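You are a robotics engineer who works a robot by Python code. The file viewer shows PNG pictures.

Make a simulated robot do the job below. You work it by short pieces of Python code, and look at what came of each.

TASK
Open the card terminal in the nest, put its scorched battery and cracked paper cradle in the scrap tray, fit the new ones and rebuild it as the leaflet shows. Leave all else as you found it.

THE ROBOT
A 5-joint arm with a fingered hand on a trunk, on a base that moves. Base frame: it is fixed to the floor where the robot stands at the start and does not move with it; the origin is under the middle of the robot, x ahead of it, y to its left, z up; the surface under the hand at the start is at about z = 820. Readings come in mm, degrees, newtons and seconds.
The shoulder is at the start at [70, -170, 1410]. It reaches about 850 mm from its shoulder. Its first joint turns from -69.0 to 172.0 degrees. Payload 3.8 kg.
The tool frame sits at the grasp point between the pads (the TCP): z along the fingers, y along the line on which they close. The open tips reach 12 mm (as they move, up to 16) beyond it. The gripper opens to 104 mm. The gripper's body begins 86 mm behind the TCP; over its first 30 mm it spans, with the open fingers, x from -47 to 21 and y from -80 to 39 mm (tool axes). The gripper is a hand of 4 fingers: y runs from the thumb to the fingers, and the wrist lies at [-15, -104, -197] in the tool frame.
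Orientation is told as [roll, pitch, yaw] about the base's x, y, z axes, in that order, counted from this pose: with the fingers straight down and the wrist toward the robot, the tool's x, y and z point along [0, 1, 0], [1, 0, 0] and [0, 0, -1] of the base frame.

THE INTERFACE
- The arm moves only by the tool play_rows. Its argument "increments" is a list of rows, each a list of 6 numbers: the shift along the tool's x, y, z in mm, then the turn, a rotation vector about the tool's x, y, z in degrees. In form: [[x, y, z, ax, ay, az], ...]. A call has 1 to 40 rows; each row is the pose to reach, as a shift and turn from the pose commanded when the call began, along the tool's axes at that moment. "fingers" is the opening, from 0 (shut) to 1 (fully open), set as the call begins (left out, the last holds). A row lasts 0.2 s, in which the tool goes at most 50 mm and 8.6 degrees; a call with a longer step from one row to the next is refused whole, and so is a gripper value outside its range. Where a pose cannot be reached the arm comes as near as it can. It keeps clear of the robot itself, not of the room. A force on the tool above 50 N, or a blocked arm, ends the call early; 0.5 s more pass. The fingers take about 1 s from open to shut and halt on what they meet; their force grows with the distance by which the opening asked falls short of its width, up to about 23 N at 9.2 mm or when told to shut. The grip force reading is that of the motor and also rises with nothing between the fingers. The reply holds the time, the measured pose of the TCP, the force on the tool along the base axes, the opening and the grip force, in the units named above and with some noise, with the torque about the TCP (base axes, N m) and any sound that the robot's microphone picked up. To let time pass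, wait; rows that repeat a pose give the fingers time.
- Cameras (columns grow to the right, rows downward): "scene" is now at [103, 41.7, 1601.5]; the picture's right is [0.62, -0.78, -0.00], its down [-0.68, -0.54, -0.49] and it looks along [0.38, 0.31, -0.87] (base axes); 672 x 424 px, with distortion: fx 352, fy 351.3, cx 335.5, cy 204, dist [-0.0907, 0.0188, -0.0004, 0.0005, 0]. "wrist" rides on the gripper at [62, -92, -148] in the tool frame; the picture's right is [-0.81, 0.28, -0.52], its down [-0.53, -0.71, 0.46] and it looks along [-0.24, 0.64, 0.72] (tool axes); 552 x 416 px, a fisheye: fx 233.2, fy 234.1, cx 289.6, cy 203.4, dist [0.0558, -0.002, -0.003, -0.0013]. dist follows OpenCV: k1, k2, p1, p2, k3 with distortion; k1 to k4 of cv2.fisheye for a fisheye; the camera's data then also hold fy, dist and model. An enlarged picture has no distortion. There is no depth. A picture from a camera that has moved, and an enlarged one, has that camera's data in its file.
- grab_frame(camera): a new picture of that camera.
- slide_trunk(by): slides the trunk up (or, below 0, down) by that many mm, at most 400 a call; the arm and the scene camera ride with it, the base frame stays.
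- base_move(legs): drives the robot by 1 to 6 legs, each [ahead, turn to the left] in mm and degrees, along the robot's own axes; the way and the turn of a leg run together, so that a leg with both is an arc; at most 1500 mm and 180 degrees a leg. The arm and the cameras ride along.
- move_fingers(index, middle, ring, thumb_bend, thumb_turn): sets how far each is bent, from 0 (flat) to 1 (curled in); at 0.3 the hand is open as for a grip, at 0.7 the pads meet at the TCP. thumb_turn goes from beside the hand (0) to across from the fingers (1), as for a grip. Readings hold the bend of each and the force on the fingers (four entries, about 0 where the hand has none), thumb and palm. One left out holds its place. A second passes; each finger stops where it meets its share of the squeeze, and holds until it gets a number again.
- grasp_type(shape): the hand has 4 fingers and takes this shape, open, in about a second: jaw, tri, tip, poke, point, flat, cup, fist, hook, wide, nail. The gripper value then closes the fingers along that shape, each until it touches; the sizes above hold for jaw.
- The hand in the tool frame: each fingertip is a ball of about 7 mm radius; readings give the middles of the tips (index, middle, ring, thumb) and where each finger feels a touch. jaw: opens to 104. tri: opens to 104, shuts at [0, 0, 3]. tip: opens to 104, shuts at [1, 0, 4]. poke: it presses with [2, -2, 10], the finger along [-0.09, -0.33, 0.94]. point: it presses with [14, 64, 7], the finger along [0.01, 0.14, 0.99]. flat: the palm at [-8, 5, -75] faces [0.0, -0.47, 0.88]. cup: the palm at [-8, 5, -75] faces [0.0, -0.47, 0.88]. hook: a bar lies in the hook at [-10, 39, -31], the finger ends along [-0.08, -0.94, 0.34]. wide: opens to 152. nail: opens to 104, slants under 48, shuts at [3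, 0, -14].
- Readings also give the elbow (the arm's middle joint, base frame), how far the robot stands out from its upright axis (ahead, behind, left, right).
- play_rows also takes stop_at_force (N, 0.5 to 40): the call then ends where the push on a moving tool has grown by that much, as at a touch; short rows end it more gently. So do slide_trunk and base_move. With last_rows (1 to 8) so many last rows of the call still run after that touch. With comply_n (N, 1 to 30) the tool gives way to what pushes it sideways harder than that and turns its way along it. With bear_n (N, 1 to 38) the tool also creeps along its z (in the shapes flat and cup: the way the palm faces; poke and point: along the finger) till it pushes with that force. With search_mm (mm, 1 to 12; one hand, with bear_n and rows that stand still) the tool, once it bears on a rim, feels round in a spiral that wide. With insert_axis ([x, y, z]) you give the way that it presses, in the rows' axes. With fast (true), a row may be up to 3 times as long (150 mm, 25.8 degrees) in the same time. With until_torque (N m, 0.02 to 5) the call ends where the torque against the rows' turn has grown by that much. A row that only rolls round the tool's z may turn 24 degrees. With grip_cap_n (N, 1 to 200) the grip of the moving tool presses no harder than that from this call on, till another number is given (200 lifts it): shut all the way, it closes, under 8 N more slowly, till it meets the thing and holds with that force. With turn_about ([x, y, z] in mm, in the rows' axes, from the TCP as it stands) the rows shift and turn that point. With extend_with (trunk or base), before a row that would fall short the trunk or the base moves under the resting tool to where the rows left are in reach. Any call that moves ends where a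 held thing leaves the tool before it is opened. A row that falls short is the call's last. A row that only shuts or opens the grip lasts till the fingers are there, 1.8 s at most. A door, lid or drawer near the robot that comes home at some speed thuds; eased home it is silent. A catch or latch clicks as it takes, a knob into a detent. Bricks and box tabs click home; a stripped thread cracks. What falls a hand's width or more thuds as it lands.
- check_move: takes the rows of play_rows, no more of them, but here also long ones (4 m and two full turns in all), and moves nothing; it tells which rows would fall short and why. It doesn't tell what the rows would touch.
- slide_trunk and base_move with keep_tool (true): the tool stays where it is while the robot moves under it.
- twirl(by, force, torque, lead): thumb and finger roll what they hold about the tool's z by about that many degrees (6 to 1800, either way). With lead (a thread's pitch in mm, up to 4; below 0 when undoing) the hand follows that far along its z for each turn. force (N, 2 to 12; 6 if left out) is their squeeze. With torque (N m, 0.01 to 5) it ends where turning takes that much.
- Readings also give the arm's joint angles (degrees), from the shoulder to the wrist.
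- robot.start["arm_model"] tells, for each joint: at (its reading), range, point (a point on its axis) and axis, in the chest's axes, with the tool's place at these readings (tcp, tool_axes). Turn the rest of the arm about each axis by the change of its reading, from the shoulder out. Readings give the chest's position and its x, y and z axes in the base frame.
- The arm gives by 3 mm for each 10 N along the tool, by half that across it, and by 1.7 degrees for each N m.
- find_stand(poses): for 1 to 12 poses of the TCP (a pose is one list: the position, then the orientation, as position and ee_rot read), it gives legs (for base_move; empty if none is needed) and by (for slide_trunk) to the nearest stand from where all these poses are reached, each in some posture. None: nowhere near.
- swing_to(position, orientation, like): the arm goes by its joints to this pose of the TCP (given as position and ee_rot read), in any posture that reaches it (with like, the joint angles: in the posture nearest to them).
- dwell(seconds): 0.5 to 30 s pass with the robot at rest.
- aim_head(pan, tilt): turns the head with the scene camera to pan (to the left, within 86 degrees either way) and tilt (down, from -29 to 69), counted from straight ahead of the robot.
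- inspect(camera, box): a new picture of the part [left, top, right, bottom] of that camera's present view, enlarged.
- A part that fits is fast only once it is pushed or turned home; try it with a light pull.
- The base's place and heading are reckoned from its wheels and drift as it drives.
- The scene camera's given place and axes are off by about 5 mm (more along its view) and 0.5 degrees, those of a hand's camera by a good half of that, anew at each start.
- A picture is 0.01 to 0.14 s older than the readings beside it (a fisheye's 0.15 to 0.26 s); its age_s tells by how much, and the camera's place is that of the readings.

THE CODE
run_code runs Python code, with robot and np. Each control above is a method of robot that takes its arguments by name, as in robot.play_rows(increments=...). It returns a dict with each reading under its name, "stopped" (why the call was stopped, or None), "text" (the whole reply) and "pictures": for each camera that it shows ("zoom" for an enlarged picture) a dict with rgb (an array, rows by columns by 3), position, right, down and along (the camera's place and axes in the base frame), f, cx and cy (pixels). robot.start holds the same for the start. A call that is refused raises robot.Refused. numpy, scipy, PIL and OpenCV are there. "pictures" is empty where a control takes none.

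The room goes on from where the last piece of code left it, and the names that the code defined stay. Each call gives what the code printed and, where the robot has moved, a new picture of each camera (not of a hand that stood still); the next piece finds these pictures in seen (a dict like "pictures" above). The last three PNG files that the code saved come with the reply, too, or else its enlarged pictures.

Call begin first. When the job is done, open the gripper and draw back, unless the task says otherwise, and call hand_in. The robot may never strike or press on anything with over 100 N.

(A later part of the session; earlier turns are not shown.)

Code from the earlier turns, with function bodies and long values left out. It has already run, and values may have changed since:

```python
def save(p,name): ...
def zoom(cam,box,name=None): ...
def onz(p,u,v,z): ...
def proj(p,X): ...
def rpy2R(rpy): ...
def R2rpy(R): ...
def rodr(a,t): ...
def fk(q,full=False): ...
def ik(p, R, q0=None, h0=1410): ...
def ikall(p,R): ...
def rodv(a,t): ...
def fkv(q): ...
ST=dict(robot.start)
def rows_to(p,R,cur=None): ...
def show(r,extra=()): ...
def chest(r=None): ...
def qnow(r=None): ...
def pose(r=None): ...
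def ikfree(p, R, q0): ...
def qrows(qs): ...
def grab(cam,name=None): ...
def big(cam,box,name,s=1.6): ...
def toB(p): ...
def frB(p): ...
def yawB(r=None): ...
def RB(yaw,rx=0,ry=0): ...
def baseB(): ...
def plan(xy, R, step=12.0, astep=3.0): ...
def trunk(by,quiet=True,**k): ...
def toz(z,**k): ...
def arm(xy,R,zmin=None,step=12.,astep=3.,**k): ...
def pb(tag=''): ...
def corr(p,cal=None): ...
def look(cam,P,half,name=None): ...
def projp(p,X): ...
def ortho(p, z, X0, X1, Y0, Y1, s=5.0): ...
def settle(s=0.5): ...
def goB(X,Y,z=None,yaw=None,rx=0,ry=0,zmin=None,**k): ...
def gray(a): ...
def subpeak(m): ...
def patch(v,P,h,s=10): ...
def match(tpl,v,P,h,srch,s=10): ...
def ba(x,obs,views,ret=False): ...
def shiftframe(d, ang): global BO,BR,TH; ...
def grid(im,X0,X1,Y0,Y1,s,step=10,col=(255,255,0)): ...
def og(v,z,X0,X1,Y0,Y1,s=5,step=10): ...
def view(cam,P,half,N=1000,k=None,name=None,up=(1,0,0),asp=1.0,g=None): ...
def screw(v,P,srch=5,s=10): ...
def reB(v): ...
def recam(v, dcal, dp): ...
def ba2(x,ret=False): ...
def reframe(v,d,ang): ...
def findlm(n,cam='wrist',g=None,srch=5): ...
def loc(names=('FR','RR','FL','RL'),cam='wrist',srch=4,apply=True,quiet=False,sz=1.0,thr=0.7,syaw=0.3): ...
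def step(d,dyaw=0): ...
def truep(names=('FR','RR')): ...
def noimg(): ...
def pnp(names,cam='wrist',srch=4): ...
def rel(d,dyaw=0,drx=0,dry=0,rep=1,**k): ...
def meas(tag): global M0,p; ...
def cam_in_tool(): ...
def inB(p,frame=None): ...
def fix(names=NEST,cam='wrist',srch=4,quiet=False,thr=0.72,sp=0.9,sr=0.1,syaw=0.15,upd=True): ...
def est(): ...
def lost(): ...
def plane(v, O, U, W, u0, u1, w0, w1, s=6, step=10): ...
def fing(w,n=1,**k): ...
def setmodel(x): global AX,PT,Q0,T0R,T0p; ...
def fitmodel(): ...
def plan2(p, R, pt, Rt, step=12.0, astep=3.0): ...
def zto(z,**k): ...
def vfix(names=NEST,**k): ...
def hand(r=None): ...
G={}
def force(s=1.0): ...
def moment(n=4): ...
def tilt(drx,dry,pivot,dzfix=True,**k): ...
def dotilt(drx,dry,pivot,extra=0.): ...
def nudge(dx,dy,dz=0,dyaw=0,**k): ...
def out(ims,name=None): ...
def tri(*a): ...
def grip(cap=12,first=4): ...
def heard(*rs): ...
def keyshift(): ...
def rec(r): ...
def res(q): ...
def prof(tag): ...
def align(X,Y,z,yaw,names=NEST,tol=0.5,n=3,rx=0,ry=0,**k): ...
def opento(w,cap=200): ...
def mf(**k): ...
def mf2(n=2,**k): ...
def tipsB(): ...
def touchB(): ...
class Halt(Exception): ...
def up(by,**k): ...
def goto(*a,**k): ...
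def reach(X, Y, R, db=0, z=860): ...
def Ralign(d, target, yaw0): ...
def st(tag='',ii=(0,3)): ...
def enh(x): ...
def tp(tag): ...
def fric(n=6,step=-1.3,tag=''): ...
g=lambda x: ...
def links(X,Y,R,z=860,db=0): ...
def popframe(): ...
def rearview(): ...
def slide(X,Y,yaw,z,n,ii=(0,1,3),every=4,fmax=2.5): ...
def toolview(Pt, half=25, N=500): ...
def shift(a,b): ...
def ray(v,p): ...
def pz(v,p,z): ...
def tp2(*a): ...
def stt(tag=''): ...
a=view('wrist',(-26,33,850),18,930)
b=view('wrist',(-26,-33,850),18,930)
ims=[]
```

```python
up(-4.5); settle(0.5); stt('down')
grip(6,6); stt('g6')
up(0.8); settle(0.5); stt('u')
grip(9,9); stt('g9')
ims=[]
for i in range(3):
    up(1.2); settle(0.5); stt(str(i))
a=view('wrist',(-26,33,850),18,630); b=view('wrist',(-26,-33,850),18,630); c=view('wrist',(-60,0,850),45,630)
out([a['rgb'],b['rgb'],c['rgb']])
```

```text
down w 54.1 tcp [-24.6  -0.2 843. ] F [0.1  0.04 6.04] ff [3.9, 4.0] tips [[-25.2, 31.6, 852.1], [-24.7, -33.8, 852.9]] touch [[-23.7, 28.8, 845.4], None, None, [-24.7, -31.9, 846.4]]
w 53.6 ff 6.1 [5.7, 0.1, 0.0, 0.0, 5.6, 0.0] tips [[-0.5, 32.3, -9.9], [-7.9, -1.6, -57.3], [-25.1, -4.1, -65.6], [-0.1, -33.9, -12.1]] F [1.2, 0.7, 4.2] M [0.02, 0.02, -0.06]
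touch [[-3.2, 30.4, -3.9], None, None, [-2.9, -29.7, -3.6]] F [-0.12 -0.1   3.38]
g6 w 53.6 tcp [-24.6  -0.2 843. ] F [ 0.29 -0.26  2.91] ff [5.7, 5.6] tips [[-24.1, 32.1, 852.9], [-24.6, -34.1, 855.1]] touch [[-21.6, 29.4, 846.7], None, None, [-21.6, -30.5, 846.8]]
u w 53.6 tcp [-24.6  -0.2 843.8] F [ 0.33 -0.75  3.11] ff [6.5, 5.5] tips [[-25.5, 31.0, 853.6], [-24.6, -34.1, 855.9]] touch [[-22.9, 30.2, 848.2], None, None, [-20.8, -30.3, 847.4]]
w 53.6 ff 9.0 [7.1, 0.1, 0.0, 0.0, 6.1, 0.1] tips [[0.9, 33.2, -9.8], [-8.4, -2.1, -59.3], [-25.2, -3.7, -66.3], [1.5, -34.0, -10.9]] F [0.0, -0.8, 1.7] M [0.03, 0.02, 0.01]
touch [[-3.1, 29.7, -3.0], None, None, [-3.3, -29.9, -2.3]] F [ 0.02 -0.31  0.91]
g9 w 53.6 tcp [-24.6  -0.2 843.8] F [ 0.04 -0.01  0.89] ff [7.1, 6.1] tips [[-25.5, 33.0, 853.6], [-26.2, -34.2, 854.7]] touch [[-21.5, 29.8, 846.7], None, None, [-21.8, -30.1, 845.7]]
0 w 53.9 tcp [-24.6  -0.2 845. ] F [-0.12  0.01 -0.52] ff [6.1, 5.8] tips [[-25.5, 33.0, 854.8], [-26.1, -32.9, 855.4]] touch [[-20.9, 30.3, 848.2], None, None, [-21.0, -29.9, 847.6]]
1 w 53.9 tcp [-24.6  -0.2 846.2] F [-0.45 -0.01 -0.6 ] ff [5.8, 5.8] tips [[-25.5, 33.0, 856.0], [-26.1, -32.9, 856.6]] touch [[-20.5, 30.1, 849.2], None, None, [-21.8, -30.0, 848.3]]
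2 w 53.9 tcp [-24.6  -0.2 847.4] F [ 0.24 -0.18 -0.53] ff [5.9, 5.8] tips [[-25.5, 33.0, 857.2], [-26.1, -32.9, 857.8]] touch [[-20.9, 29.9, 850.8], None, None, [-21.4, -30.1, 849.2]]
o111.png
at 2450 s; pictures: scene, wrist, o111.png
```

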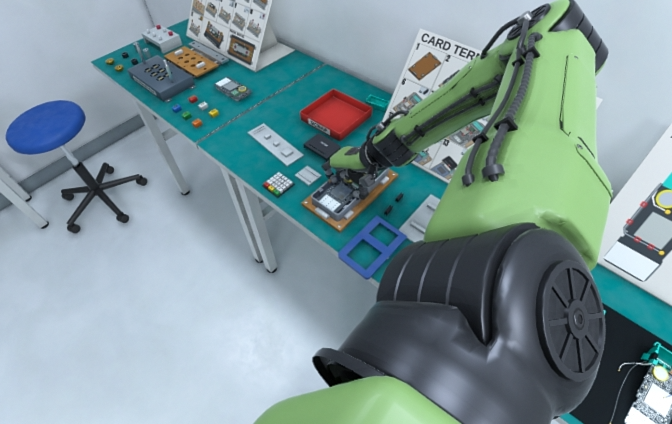

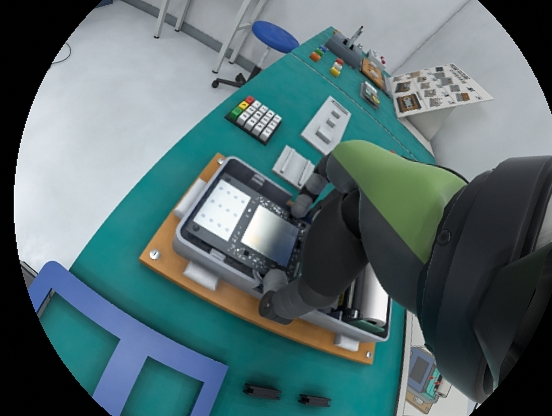

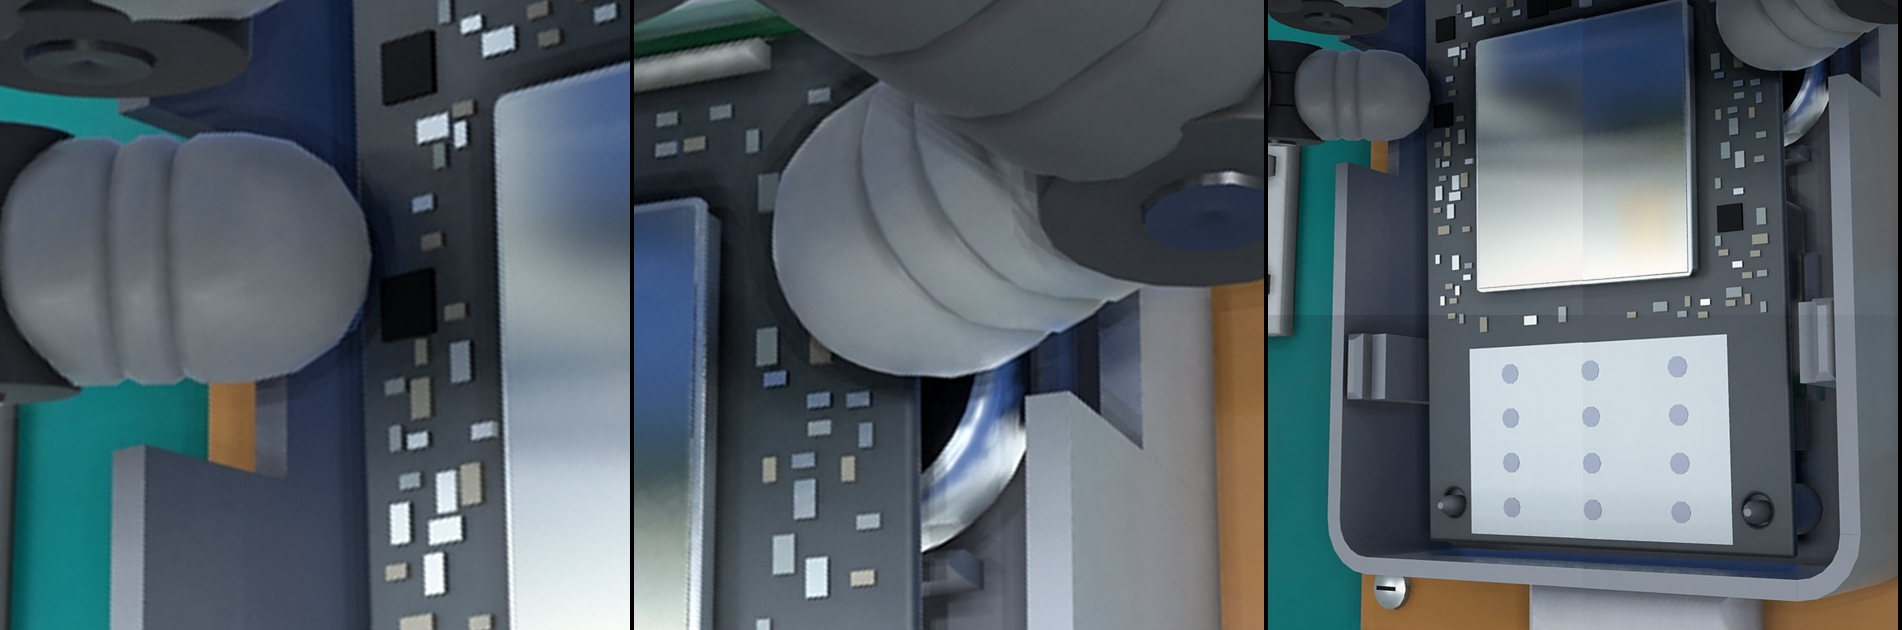

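```python
ims=[toolview((25,0,-3),55,470)['rgb']]
for i in range(3):
    up(2); settle(0.5); stt(str(i))
    ims.append(toolview((25,0,-3),55,470)['rgb'])
out(ims,'t1.png')
c=view('wrist',(-60,0,850),45,930); d=view('wrist',(15,-15,853),35,930)
out([c['rgb'],d['rgb']],'t2.png')
```

```text
0 w 53.9 tcp [-24.6  -0.2 849.4] F [-0.25  0.38 -0.2 ] ff [5.8, 5.9] tips [[-25.5, 33.0, 859.2], [-26.1, -32.9, 859.8]] touch [[-20.8, 29.8, 853.2], None, None, [-21.7, -29.9, 851.8]]
1 w 53.9 tcp [-24.6  -0.2 851.4] F [-0.04 -0.07 -0.52] ff [5.8, 5.7] tips [[-25.5, 33.0, 861.2], [-26.1, -32.9, 861.8]] touch [[-21.0, 30.0, 854.8], None, None, [-21.6, -29.6, 853.2]]
2 w 53.9 tcp [-24.6  -0.2 853.4] F [ 0.1  -0.05 -0.4 ] ff [5.8, 5.8] tips [[-25.5, 33.0, 863.2], [-26.1, -32.9, 863.8]] touch [[-20.7, 29.5, 856.1], None, None, [-21.4, -30.4, 855.7]]
t1.png
t2.png
at 2455 s; pictures: scene, wrist, t1.png, t2.png
```

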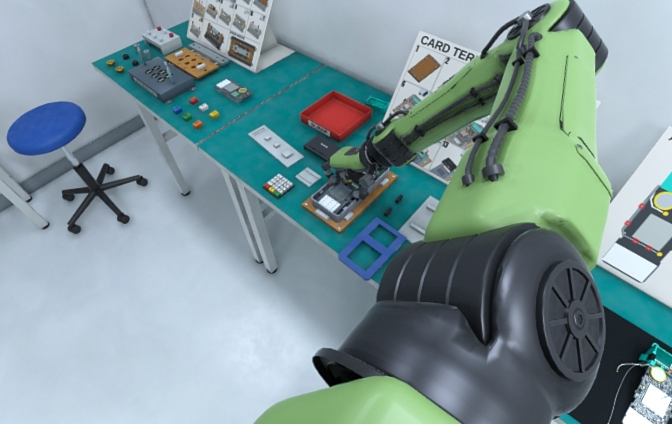

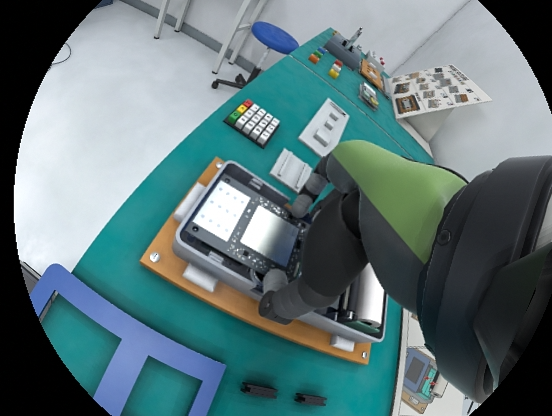

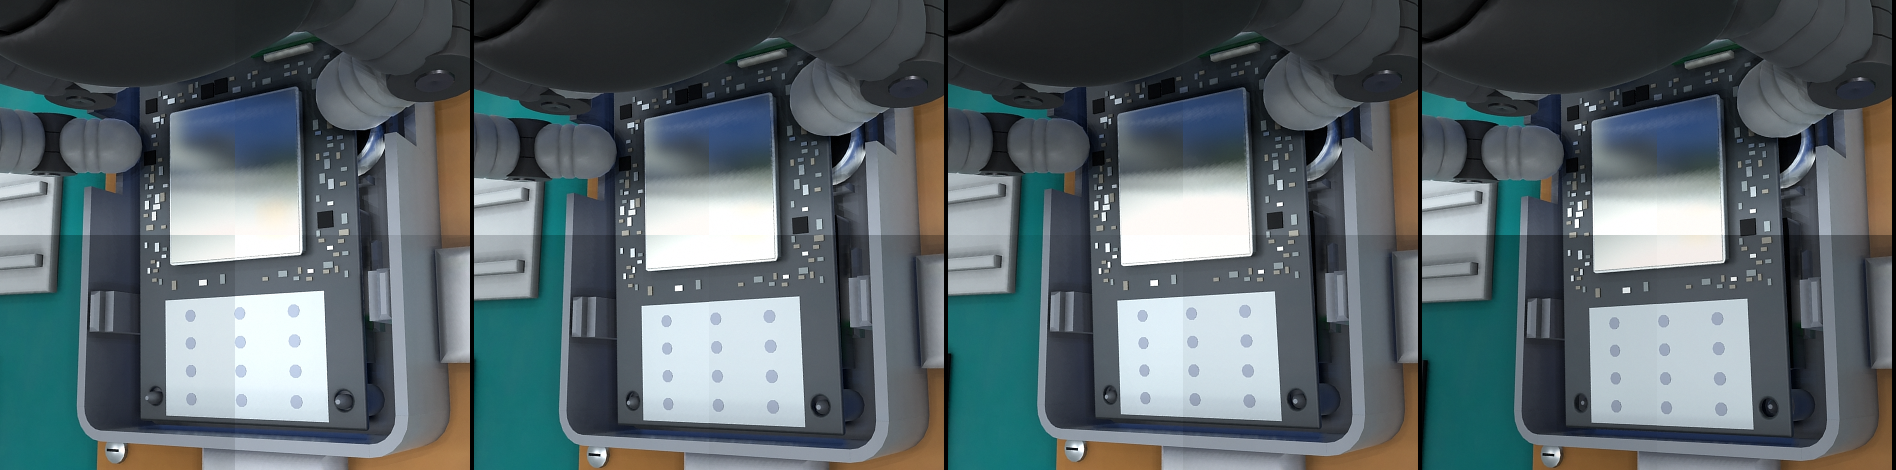

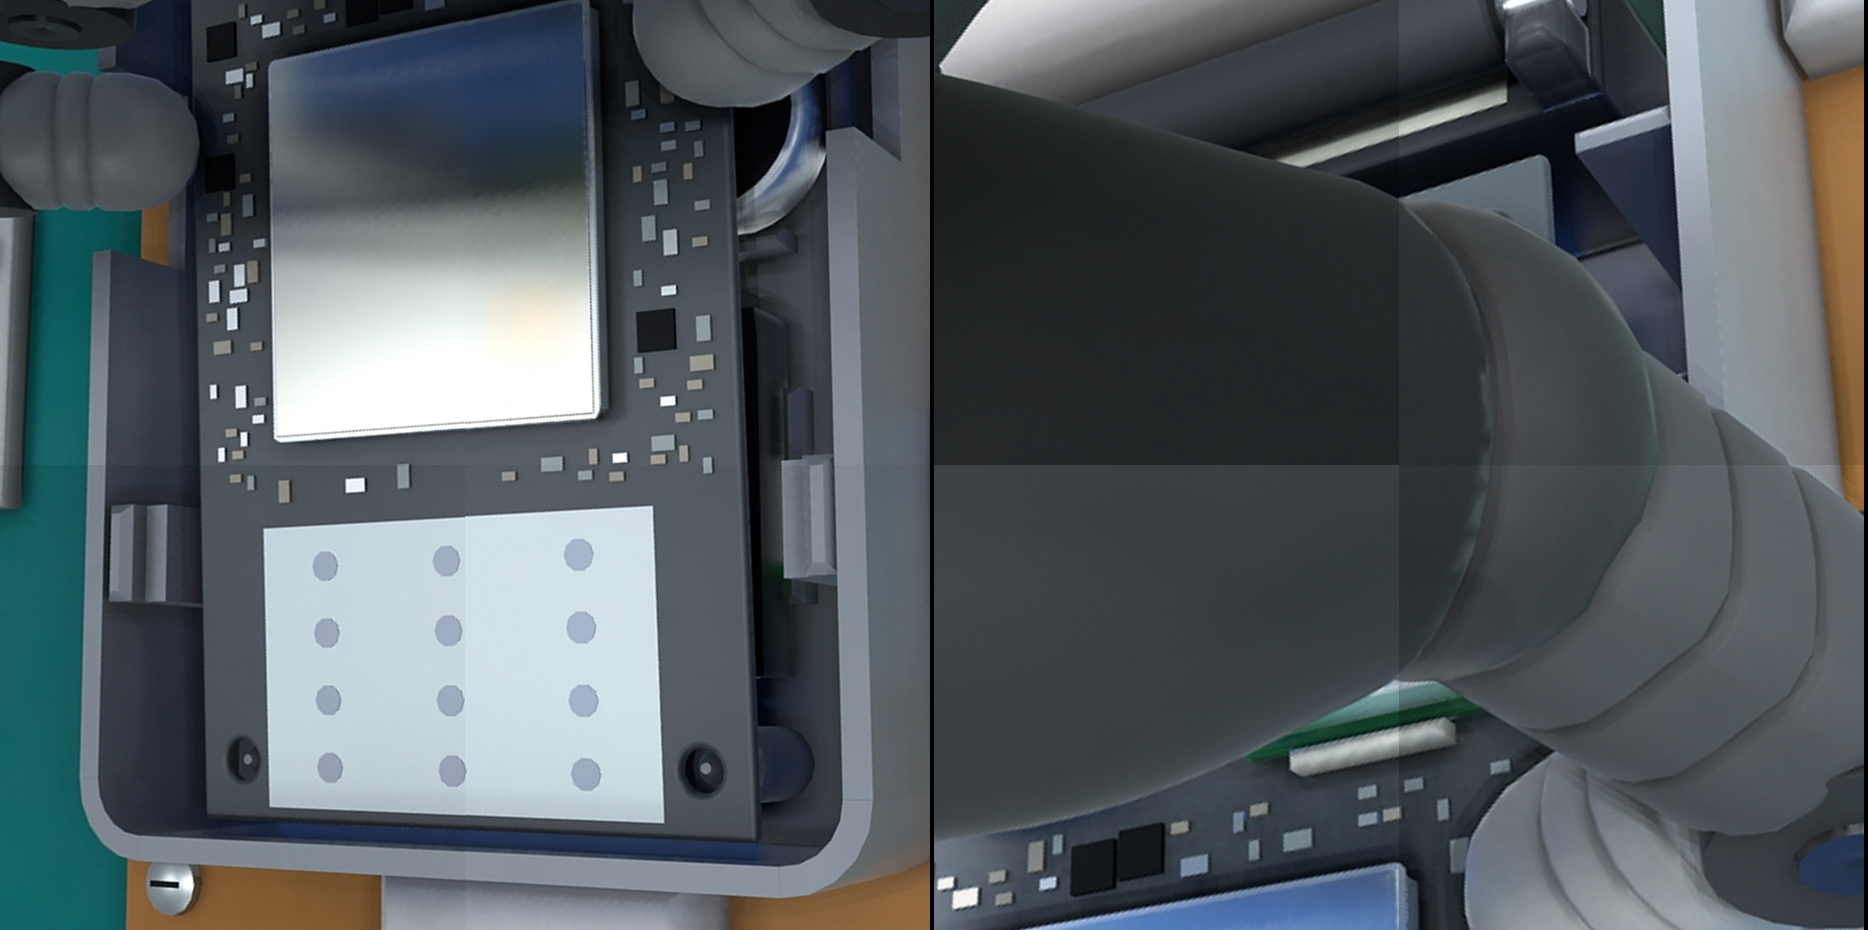

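```python
BH=[view('wrist',(-60,0,850),45,930)]
G['board_pick']=dict(tcp=(-24.6,-0.2,843.8),shape='nail',cap=9)
ims=[]
for dz in (4,5,8,10):
    up(dz,stop_at_force=3); settle(0.5); stt(str(dz))
    ims.append(toolview((25,0,-3),55,470)['rgb'])
out(ims)
```

```text
4 w 53.9 tcp [-24.6  -0.2 857.4] F [ 0.11  0.02 -0.31] ff [5.7, 5.9] tips [[-25.5, 33.0, 867.2], [-26.1, -32.9, 867.8]] touch [[-20.6, 30.1, 860.4], None, None, [-21.9, -30.7, 859.5]]
5 w 53.9 tcp [-24.6  -0.2 862.4] F [ 0.04 -0.26 -0.09] ff [5.8, 5.8] tips [[-25.5, 33.0, 872.2], [-26.1, -32.9, 872.8]] touch [[-19.7, 29.7, 865.4], None, None, [-22.0, -30.2, 865.2]]
8 w 53.9 tcp [-24.6  -0.2 870.4] F [-0.02  0.21 -0.65] ff [6.3, 6.2] tips [[-25.5, 33.0, 880.2], [-26.1, -32.9, 880.8]] touch [[-20.1, 29.8, 873.0], None, None, [-21.9, -30.5, 872.5]]
10 w 53.9 tcp [-24.6  -0.2 880.4] F [-0.05 -0.07 -0.44] ff [6.3, 6.3] tips [[-25.5, 33.0, 890.2], [-26.1, -32.9, 890.8]] touch [[-20.5, 29.9, 882.8], None, None, [-21.2, -30.4, 882.3]]
o112.png
at 2464 s; pictures: scene, wrist, o112.png
```

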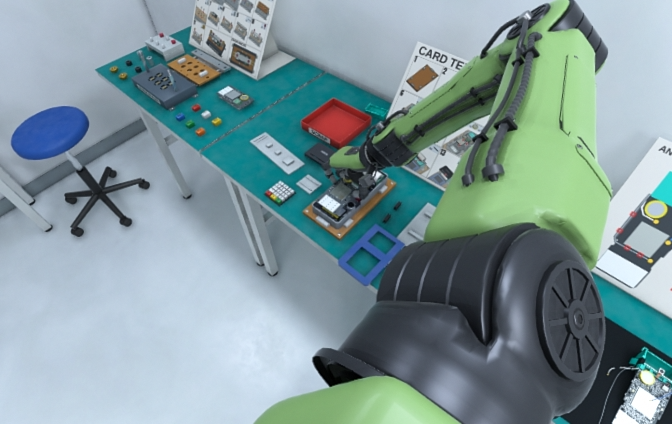

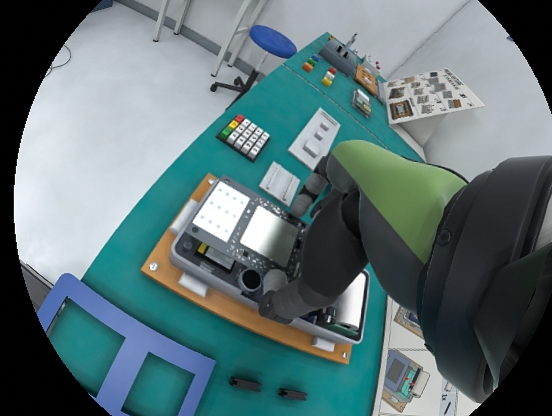

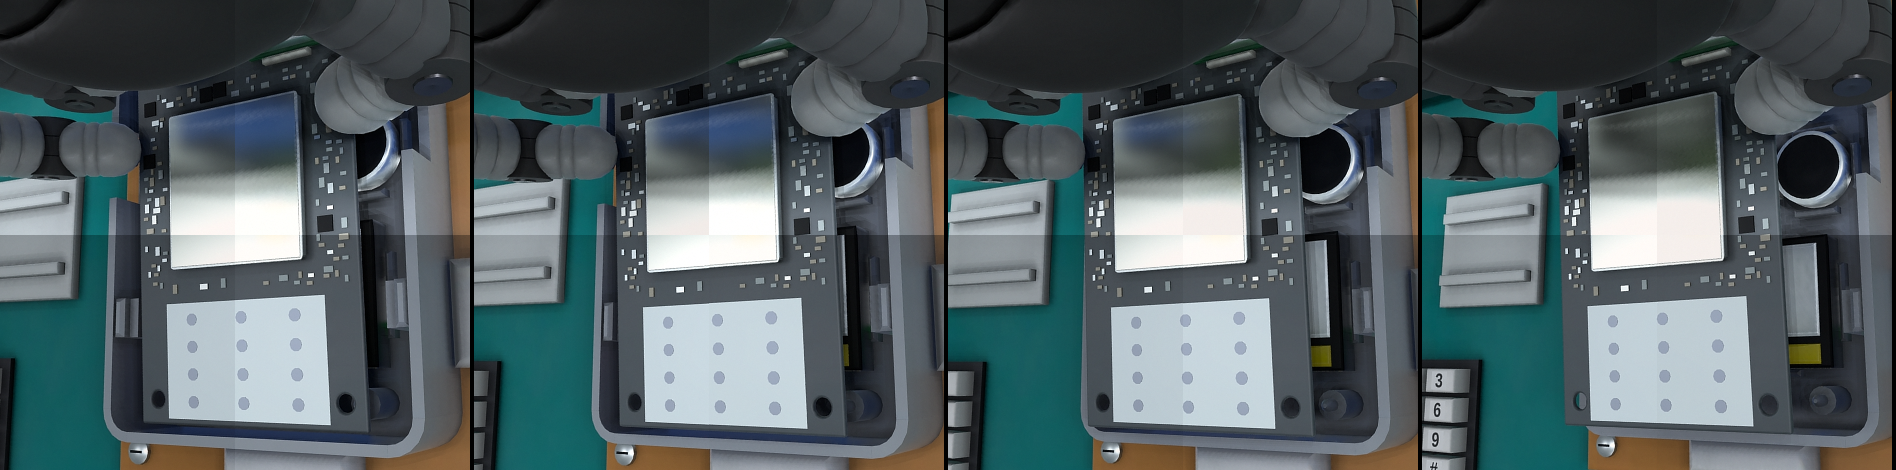

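```python
goto(-20,-95,880,90,step=6); stt('a')
goto(49,-182,868,90,step=6); stt('b')
zto(842); stt('c')
v=view('wrist',(30,-186,835),70,900)
out([v['rgb'],og(v,833.6,-40,120,-250,-130,s=6)])
```

```text
a w 53.9 tcp [-20. -95. 880.] F [-0.19 -0.15 -0.51] ff [6.3, 6.3] tips [[-20.9, -61.8, 889.8], [-21.4, -127.7, 890.4]] touch [[-16.2, -64.2, 883.7], None, None, [-16.7, -125.4, 881.7]]
b w 53.9 tcp [  49. -182.  868.] F [-0.01  0.17 -0.49] ff [6.2, 6.3] tips [[48.1, -148.8, 877.8], [47.6, -214.7, 878.4]] touch [[52.9, -152.1, 870.1], None, None, [52.3, -212.3, 869.4]]
c w 53.7 tcp [  49. -182.  842.] F [ 0.17  0.06 -0.42] ff [7.1, 7.1] tips [[49.1, -148.9, 852.7], [46.9, -214.4, 852.9]] touch [[54.6, -152.3, 845.5], None, None, [50.8, -211.9, 843.8]]
o113.png
at 2477 s; pictures: scene, wrist, o113.png
```

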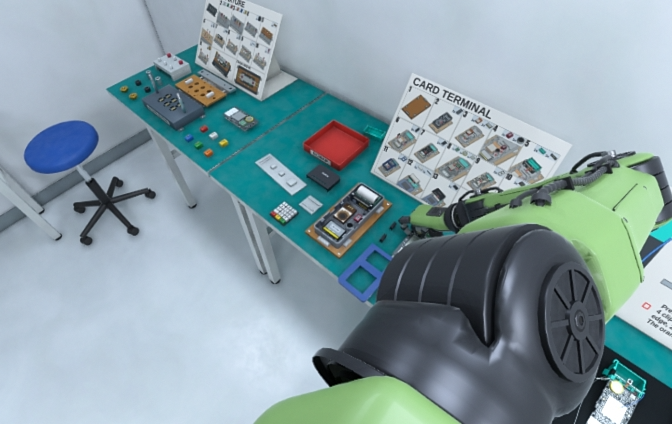

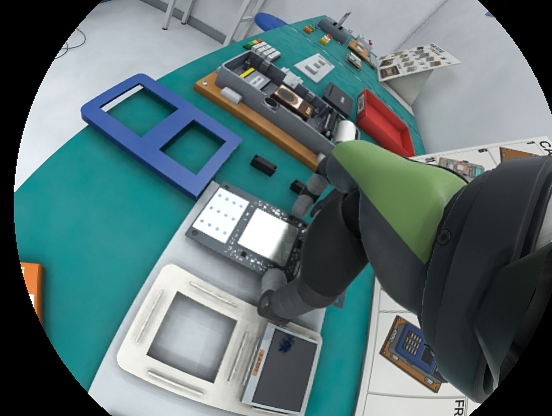

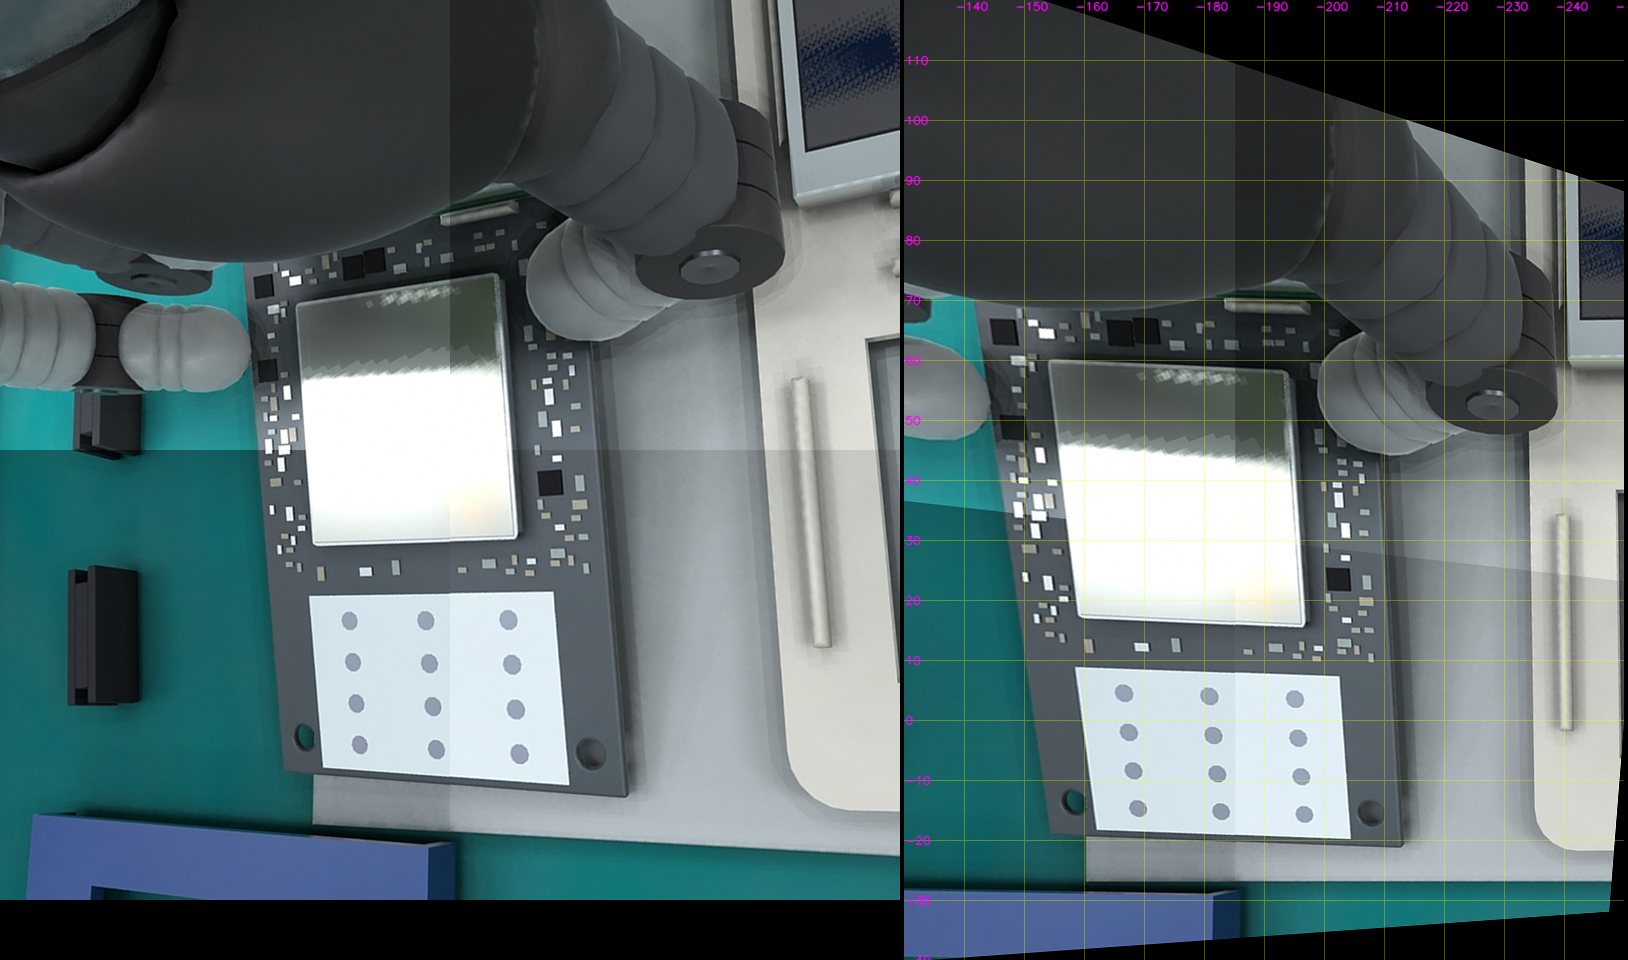

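```python
ims=[]
for i,dz in enumerate((-4,-3,-2,-1.5,-1.5,-1)):
    r=up(dz,stop_at_force=2); settle(0.5); stt(str(i))
    F=force(0.6)
    if i in (1,3) : ims.append(view('wrist',(30,-186,835),60,620)['rgb'])
    if F[2]>0.8: break
ims.append(view('wrist',(30,-186,835),60,620)['rgb'])
out(ims)
```

```text
0 w 53.8 tcp [  49. -182.  838.] F [ 0.14 -0.12 -0.44] ff [6.7, 6.8] tips [[49.1, -148.9, 848.7], [47.4, -214.9, 848.4]] touch [[54.2, -151.1, 840.6], None, None, [52.4, -211.2, 840.3]]
1 w 53.5 tcp [  49. -182.  835.] F [-0.07  0.04 -0.41] ff [7.1, 7.2] tips [[49.1, -148.9, 845.7], [48.7, -215.8, 846.1]] touch [[54.6, -152.0, 838.1], None, None, [53.1, -211.9, 836.9]]
2 w 53.5 tcp [  49. -182.  833.] F [-0.    0.06 -0.64] ff [6.9, 6.9] tips [[49.1, -148.9, 843.7], [48.7, -215.8, 844.1]] touch [[54.1, -152.7, 835.8], None, None, [52.9, -211.9, 836.6]]
3 w 53.5 tcp [  49.  -182.   831.5] F [-0.16 -0.3  -0.58] ff [7.4, 6.9] tips [[49.1, -148.9, 842.2], [48.7, -215.8, 842.6]] touch [[52.9, -152.1, 835.1], None, None, [52.6, -211.9, 834.3]]
t 2487.9 pos [601.8, 16.3, 829.3] rot [0.1, 0.0, 98.5] F [-0.3, 1.1, 1.6] w 53.3 h 1374.2 q [-52.2, 65.2, 77.5, 10.5, 67.7] stop the force on the tool changed by as much as was asked; the commanded pose is now the measured one
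4 w 53.3 tcp [  49.  -182.   830.4] F [-0.08 -0.19  2.09] ff [8.1, 7.5] tips [[49.1, -149.8, 840.7], [49.2, -216.3, 841.3]] touch [[52.9, -152.3, 834.0], None, None, [52.9, -211.8, 833.7]]
o114.png
at 2490 s; pictures: scene, wrist, o114.png
```

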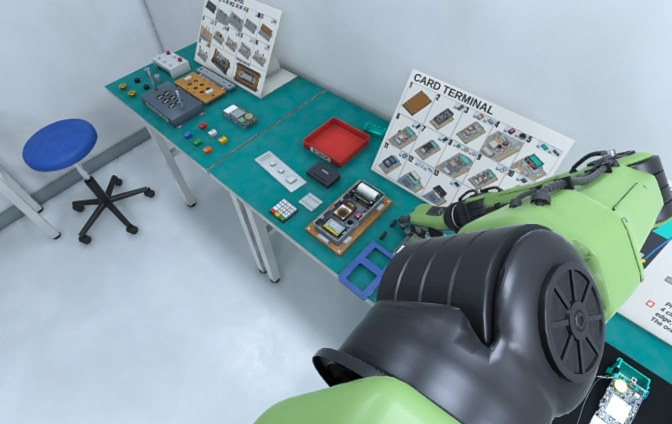

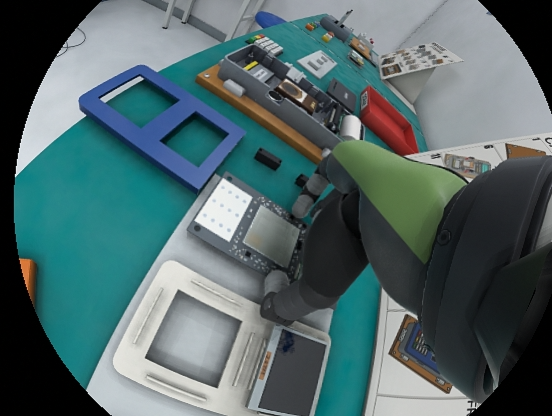

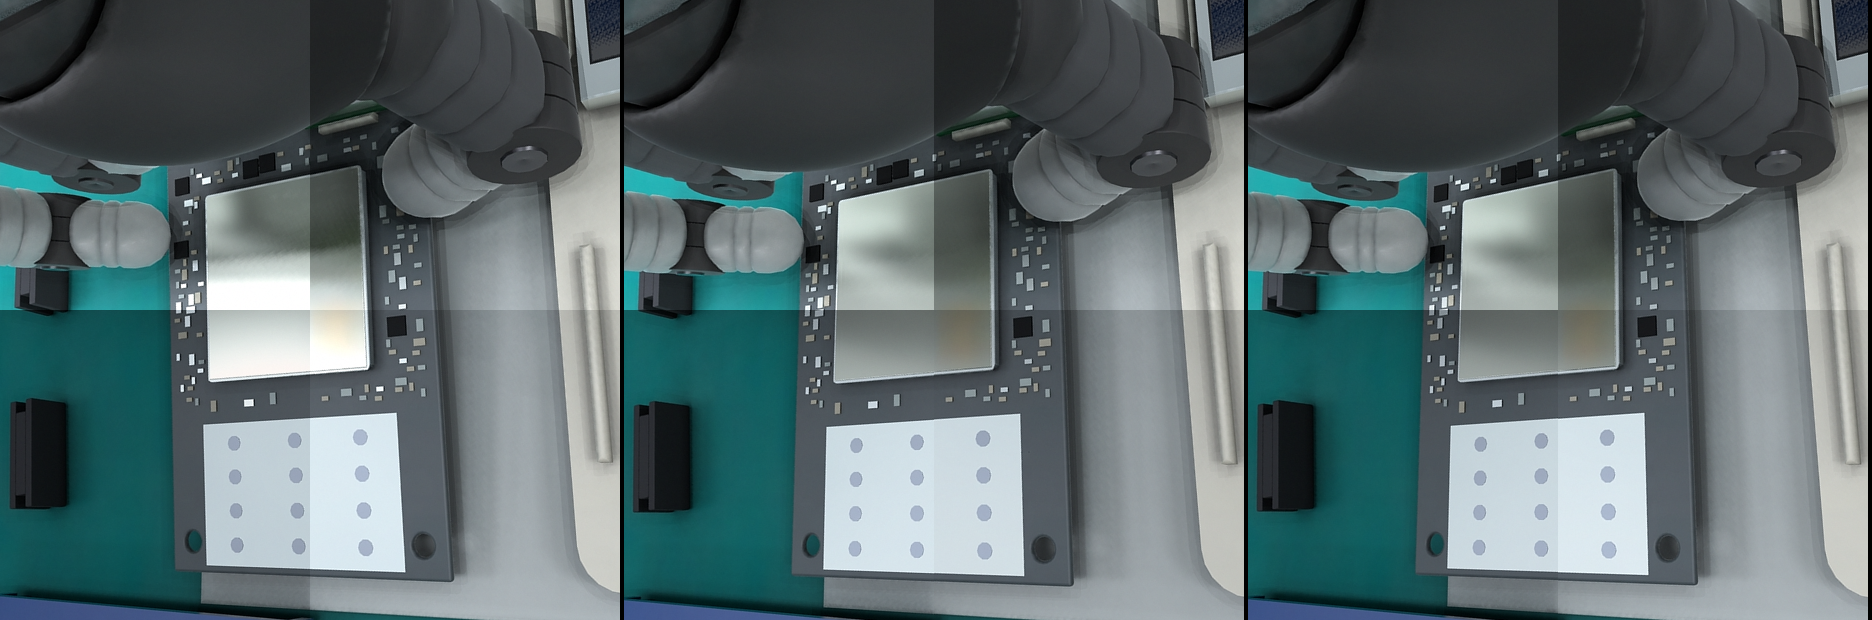

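```python
G['board_rest']=dict(tcp=(49,-182,831))
up(0.6); opento(59); stt('open')
up(6,stop_at_force=2); stt('up'); up(25)
RB=view('wrist',(30,-186,835),70,900)
zto(880)
rec(robot.grasp_type(shape='tip')); opento(90)
goto(10,60,885,90); vfix()
S1=view('wrist',(-10,0,843),62,1000)
goto(60,110,885,90); vfix()
S2=view('wrist',(0,0,843),62,900)
print(S1['position'],S2['position'])
out([S1['rgb'],S2['rgb']],'s1.png'); out([RB['rgb']],'s2.png')
```

```text
open w 58.9 tcp [  49. -182.  831.] F [ 0.01 -0.05  0.29] ff [0.2, 0.4] tips [[49.3, -146.0, 837.5], [49.1, -218.9, 837.7]] touch [None, None, None, [49.3, -211.8, 833.8]]
up w 58.9 tcp [  49. -182.  837.] F [-0.01 -0.07  0.37] ff [0.0, 0.0] tips [[49.3, -146.0, 843.5], [49.3, -219.7, 843.7]] touch []
fix ['FR', 'RR', 'FL'] err 0.01 d [ 0.78  2.16 -0.35  0.07 -0.05  0.11] TCP [ 10.82  59.92 884.5 ] rpy [-0.01 -0.07 89.9 ]
fix ['FL', 'RL'] err 0.02 d [-0.55  1.68 -1.25  0.05  0.02  0.13] TCP [ 60.71 109.73 885.77] rpy [-0.09 -0.03 89.81]
[ -46.55  -32.08 1033.77] [   2.97   17.94 1035.02]
s1.png
s2.png
at 2510 s; pictures: scene, wrist, s1.png, s2.png
```

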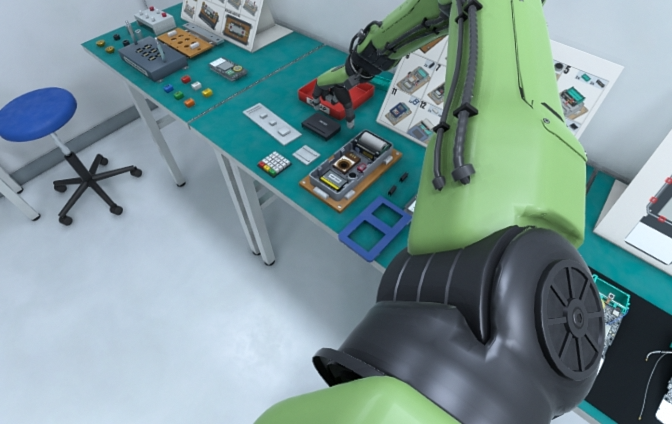

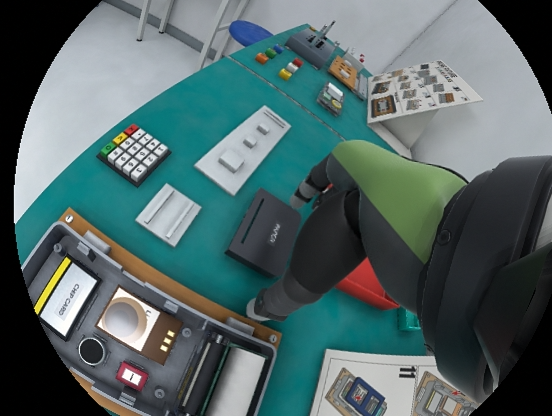

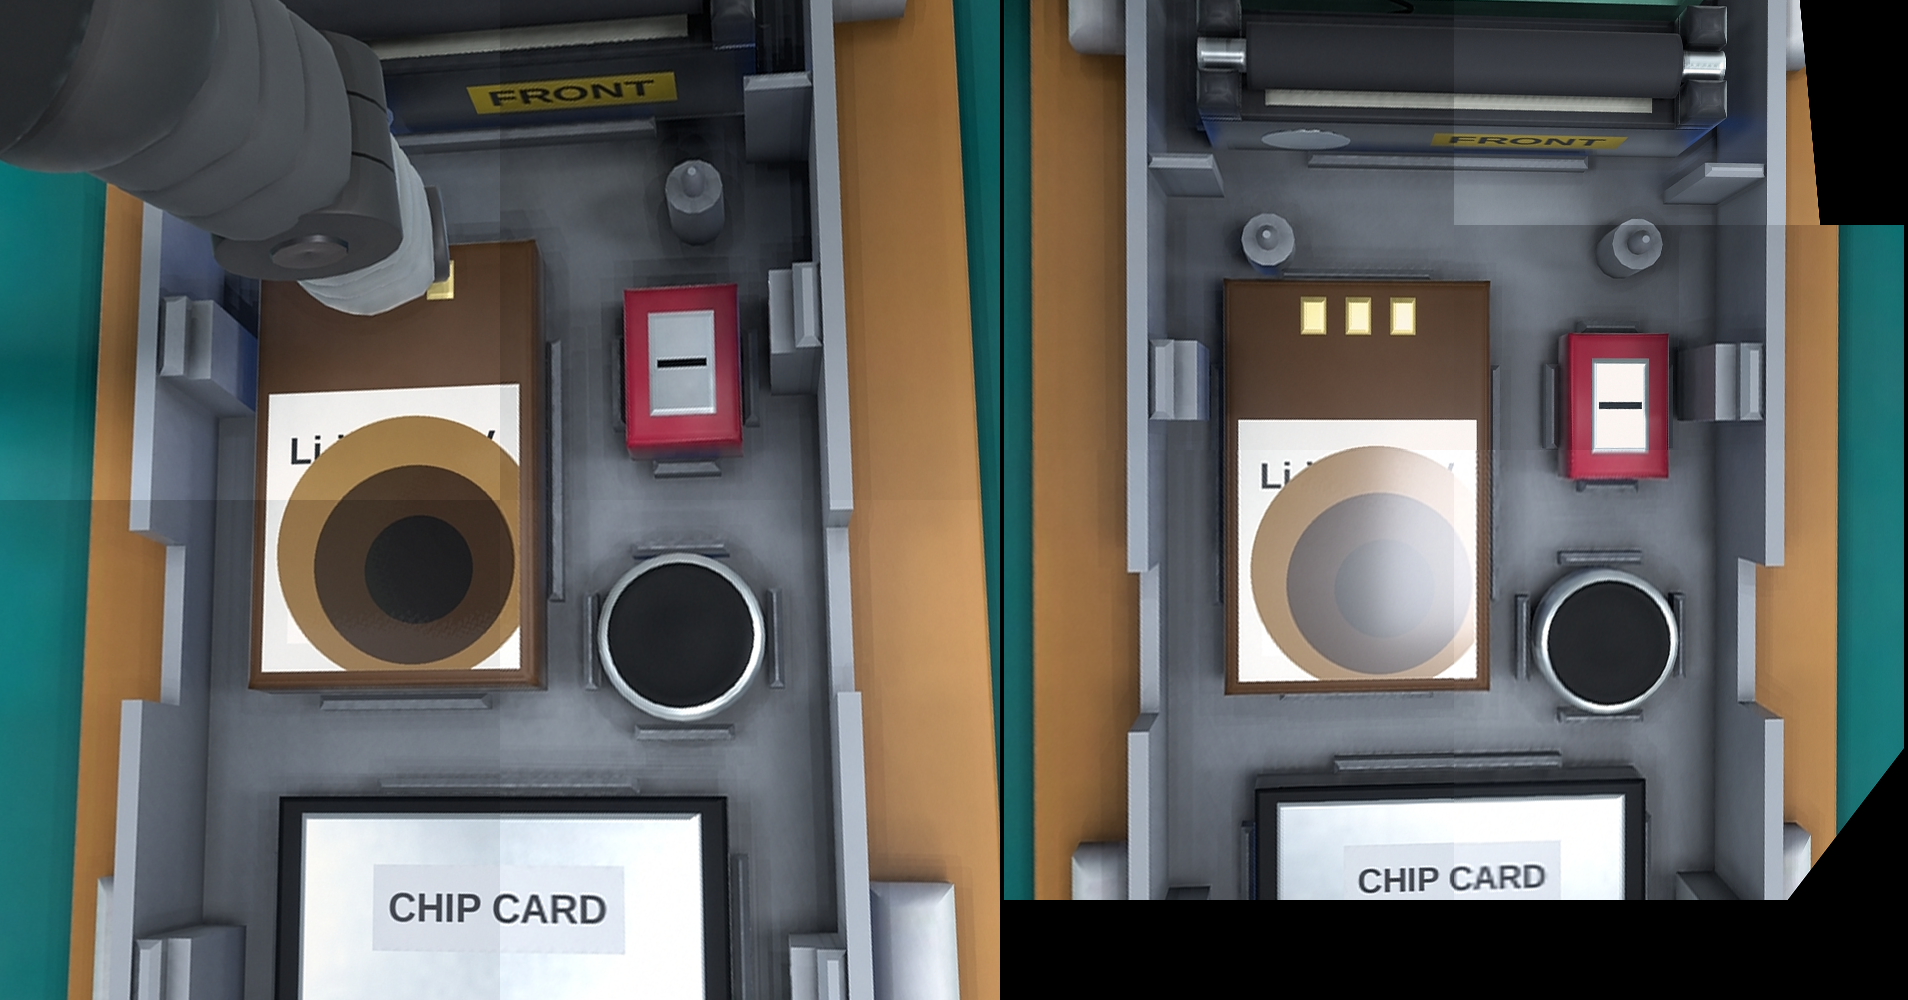

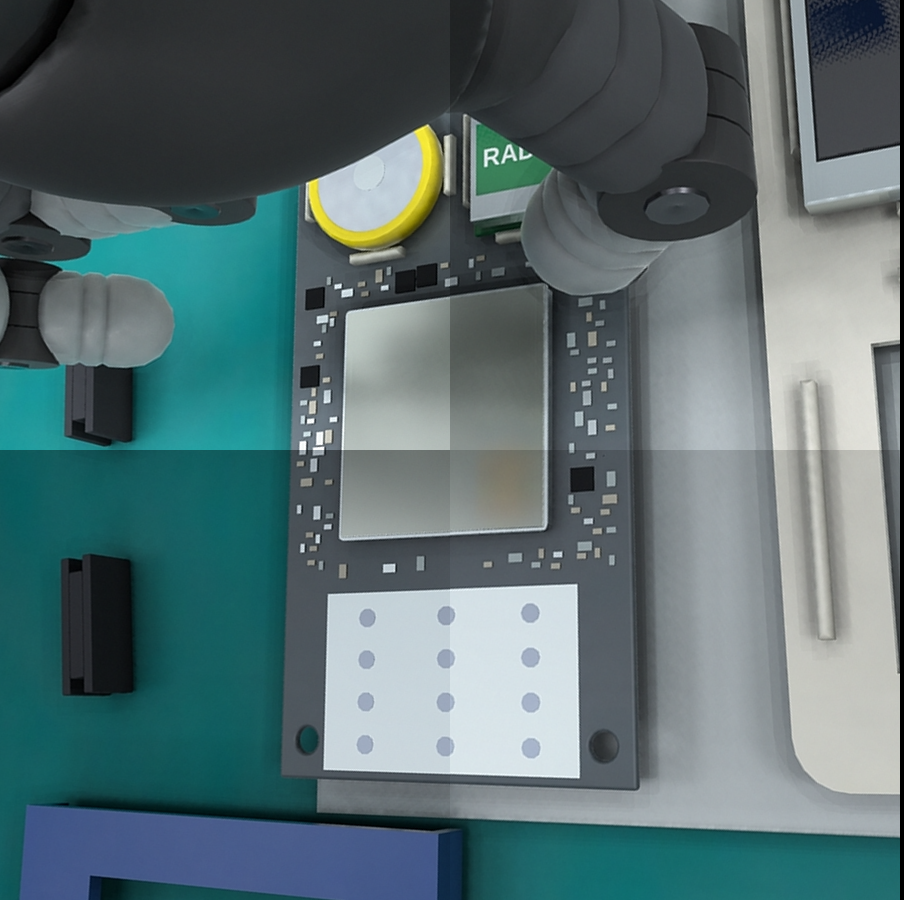

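```python
for n,p,q in [('labRL',(270,394),(235,420)),('labRR',(519,383),(472,420)),('labFR',(519,668),(472,678)),('labFL',(262,671),(235,680)),('crRL',(280,797),(252,790)),('crRR',(727,796),(640,779)),('pinRR',(692,173),(642,239)),('swRL',(625,290),(563,336)),('swFR',(741,443),(664,476)),('ribF_L',(325,704),(278,696)),('ribF_R',(487,705),(427,696)),('ribCR_L',(384,781),(333,763)),('ribCR_R',(636,783),(555,757)),('notchL_F',(162,703),(136,710)),('buz',(681,634),(608,640))]:
    print(n,tp2((S1,p),(S2,q)))
out([og(S2,843,-60,60,-45,45,s=10),og(S1,843,-60,60,-45,45,s=10)])
```

```text
labRL [  4.03  29.09 845.72   0.  ]
labRR [  4.08  -2.86 845.59   0.04]
labFR [-31.11  -2.83 845.78   0.01]
labFL [-30.97  29.23 845.31   0.05]
crRL [-46.25  27.04 843.76   0.  ]
crRR [-46.21 -26.92 842.71   0.08]
pinRR [ 28.13 -25.03 850.73   0.12]
swRL [ 15.84 -15.86 843.69   0.24]
swFR [ -3.87 -29.92 843.28   0.18]
ribF_L [-34.7   23.62 836.97   0.12]
ribF_R [-35.03   2.61 837.3    0.1 ]
ribCR_L [-44.39  15.88 836.67   0.16]
ribCR_R [-44.52 -15.86 836.19   0.07]
notchL_F [-34.81  42.34 844.71   0.07]
buz [-26.86 -22.17 842.46   0.23]
o115.png
at 2510 s; pictures: o115.png
```

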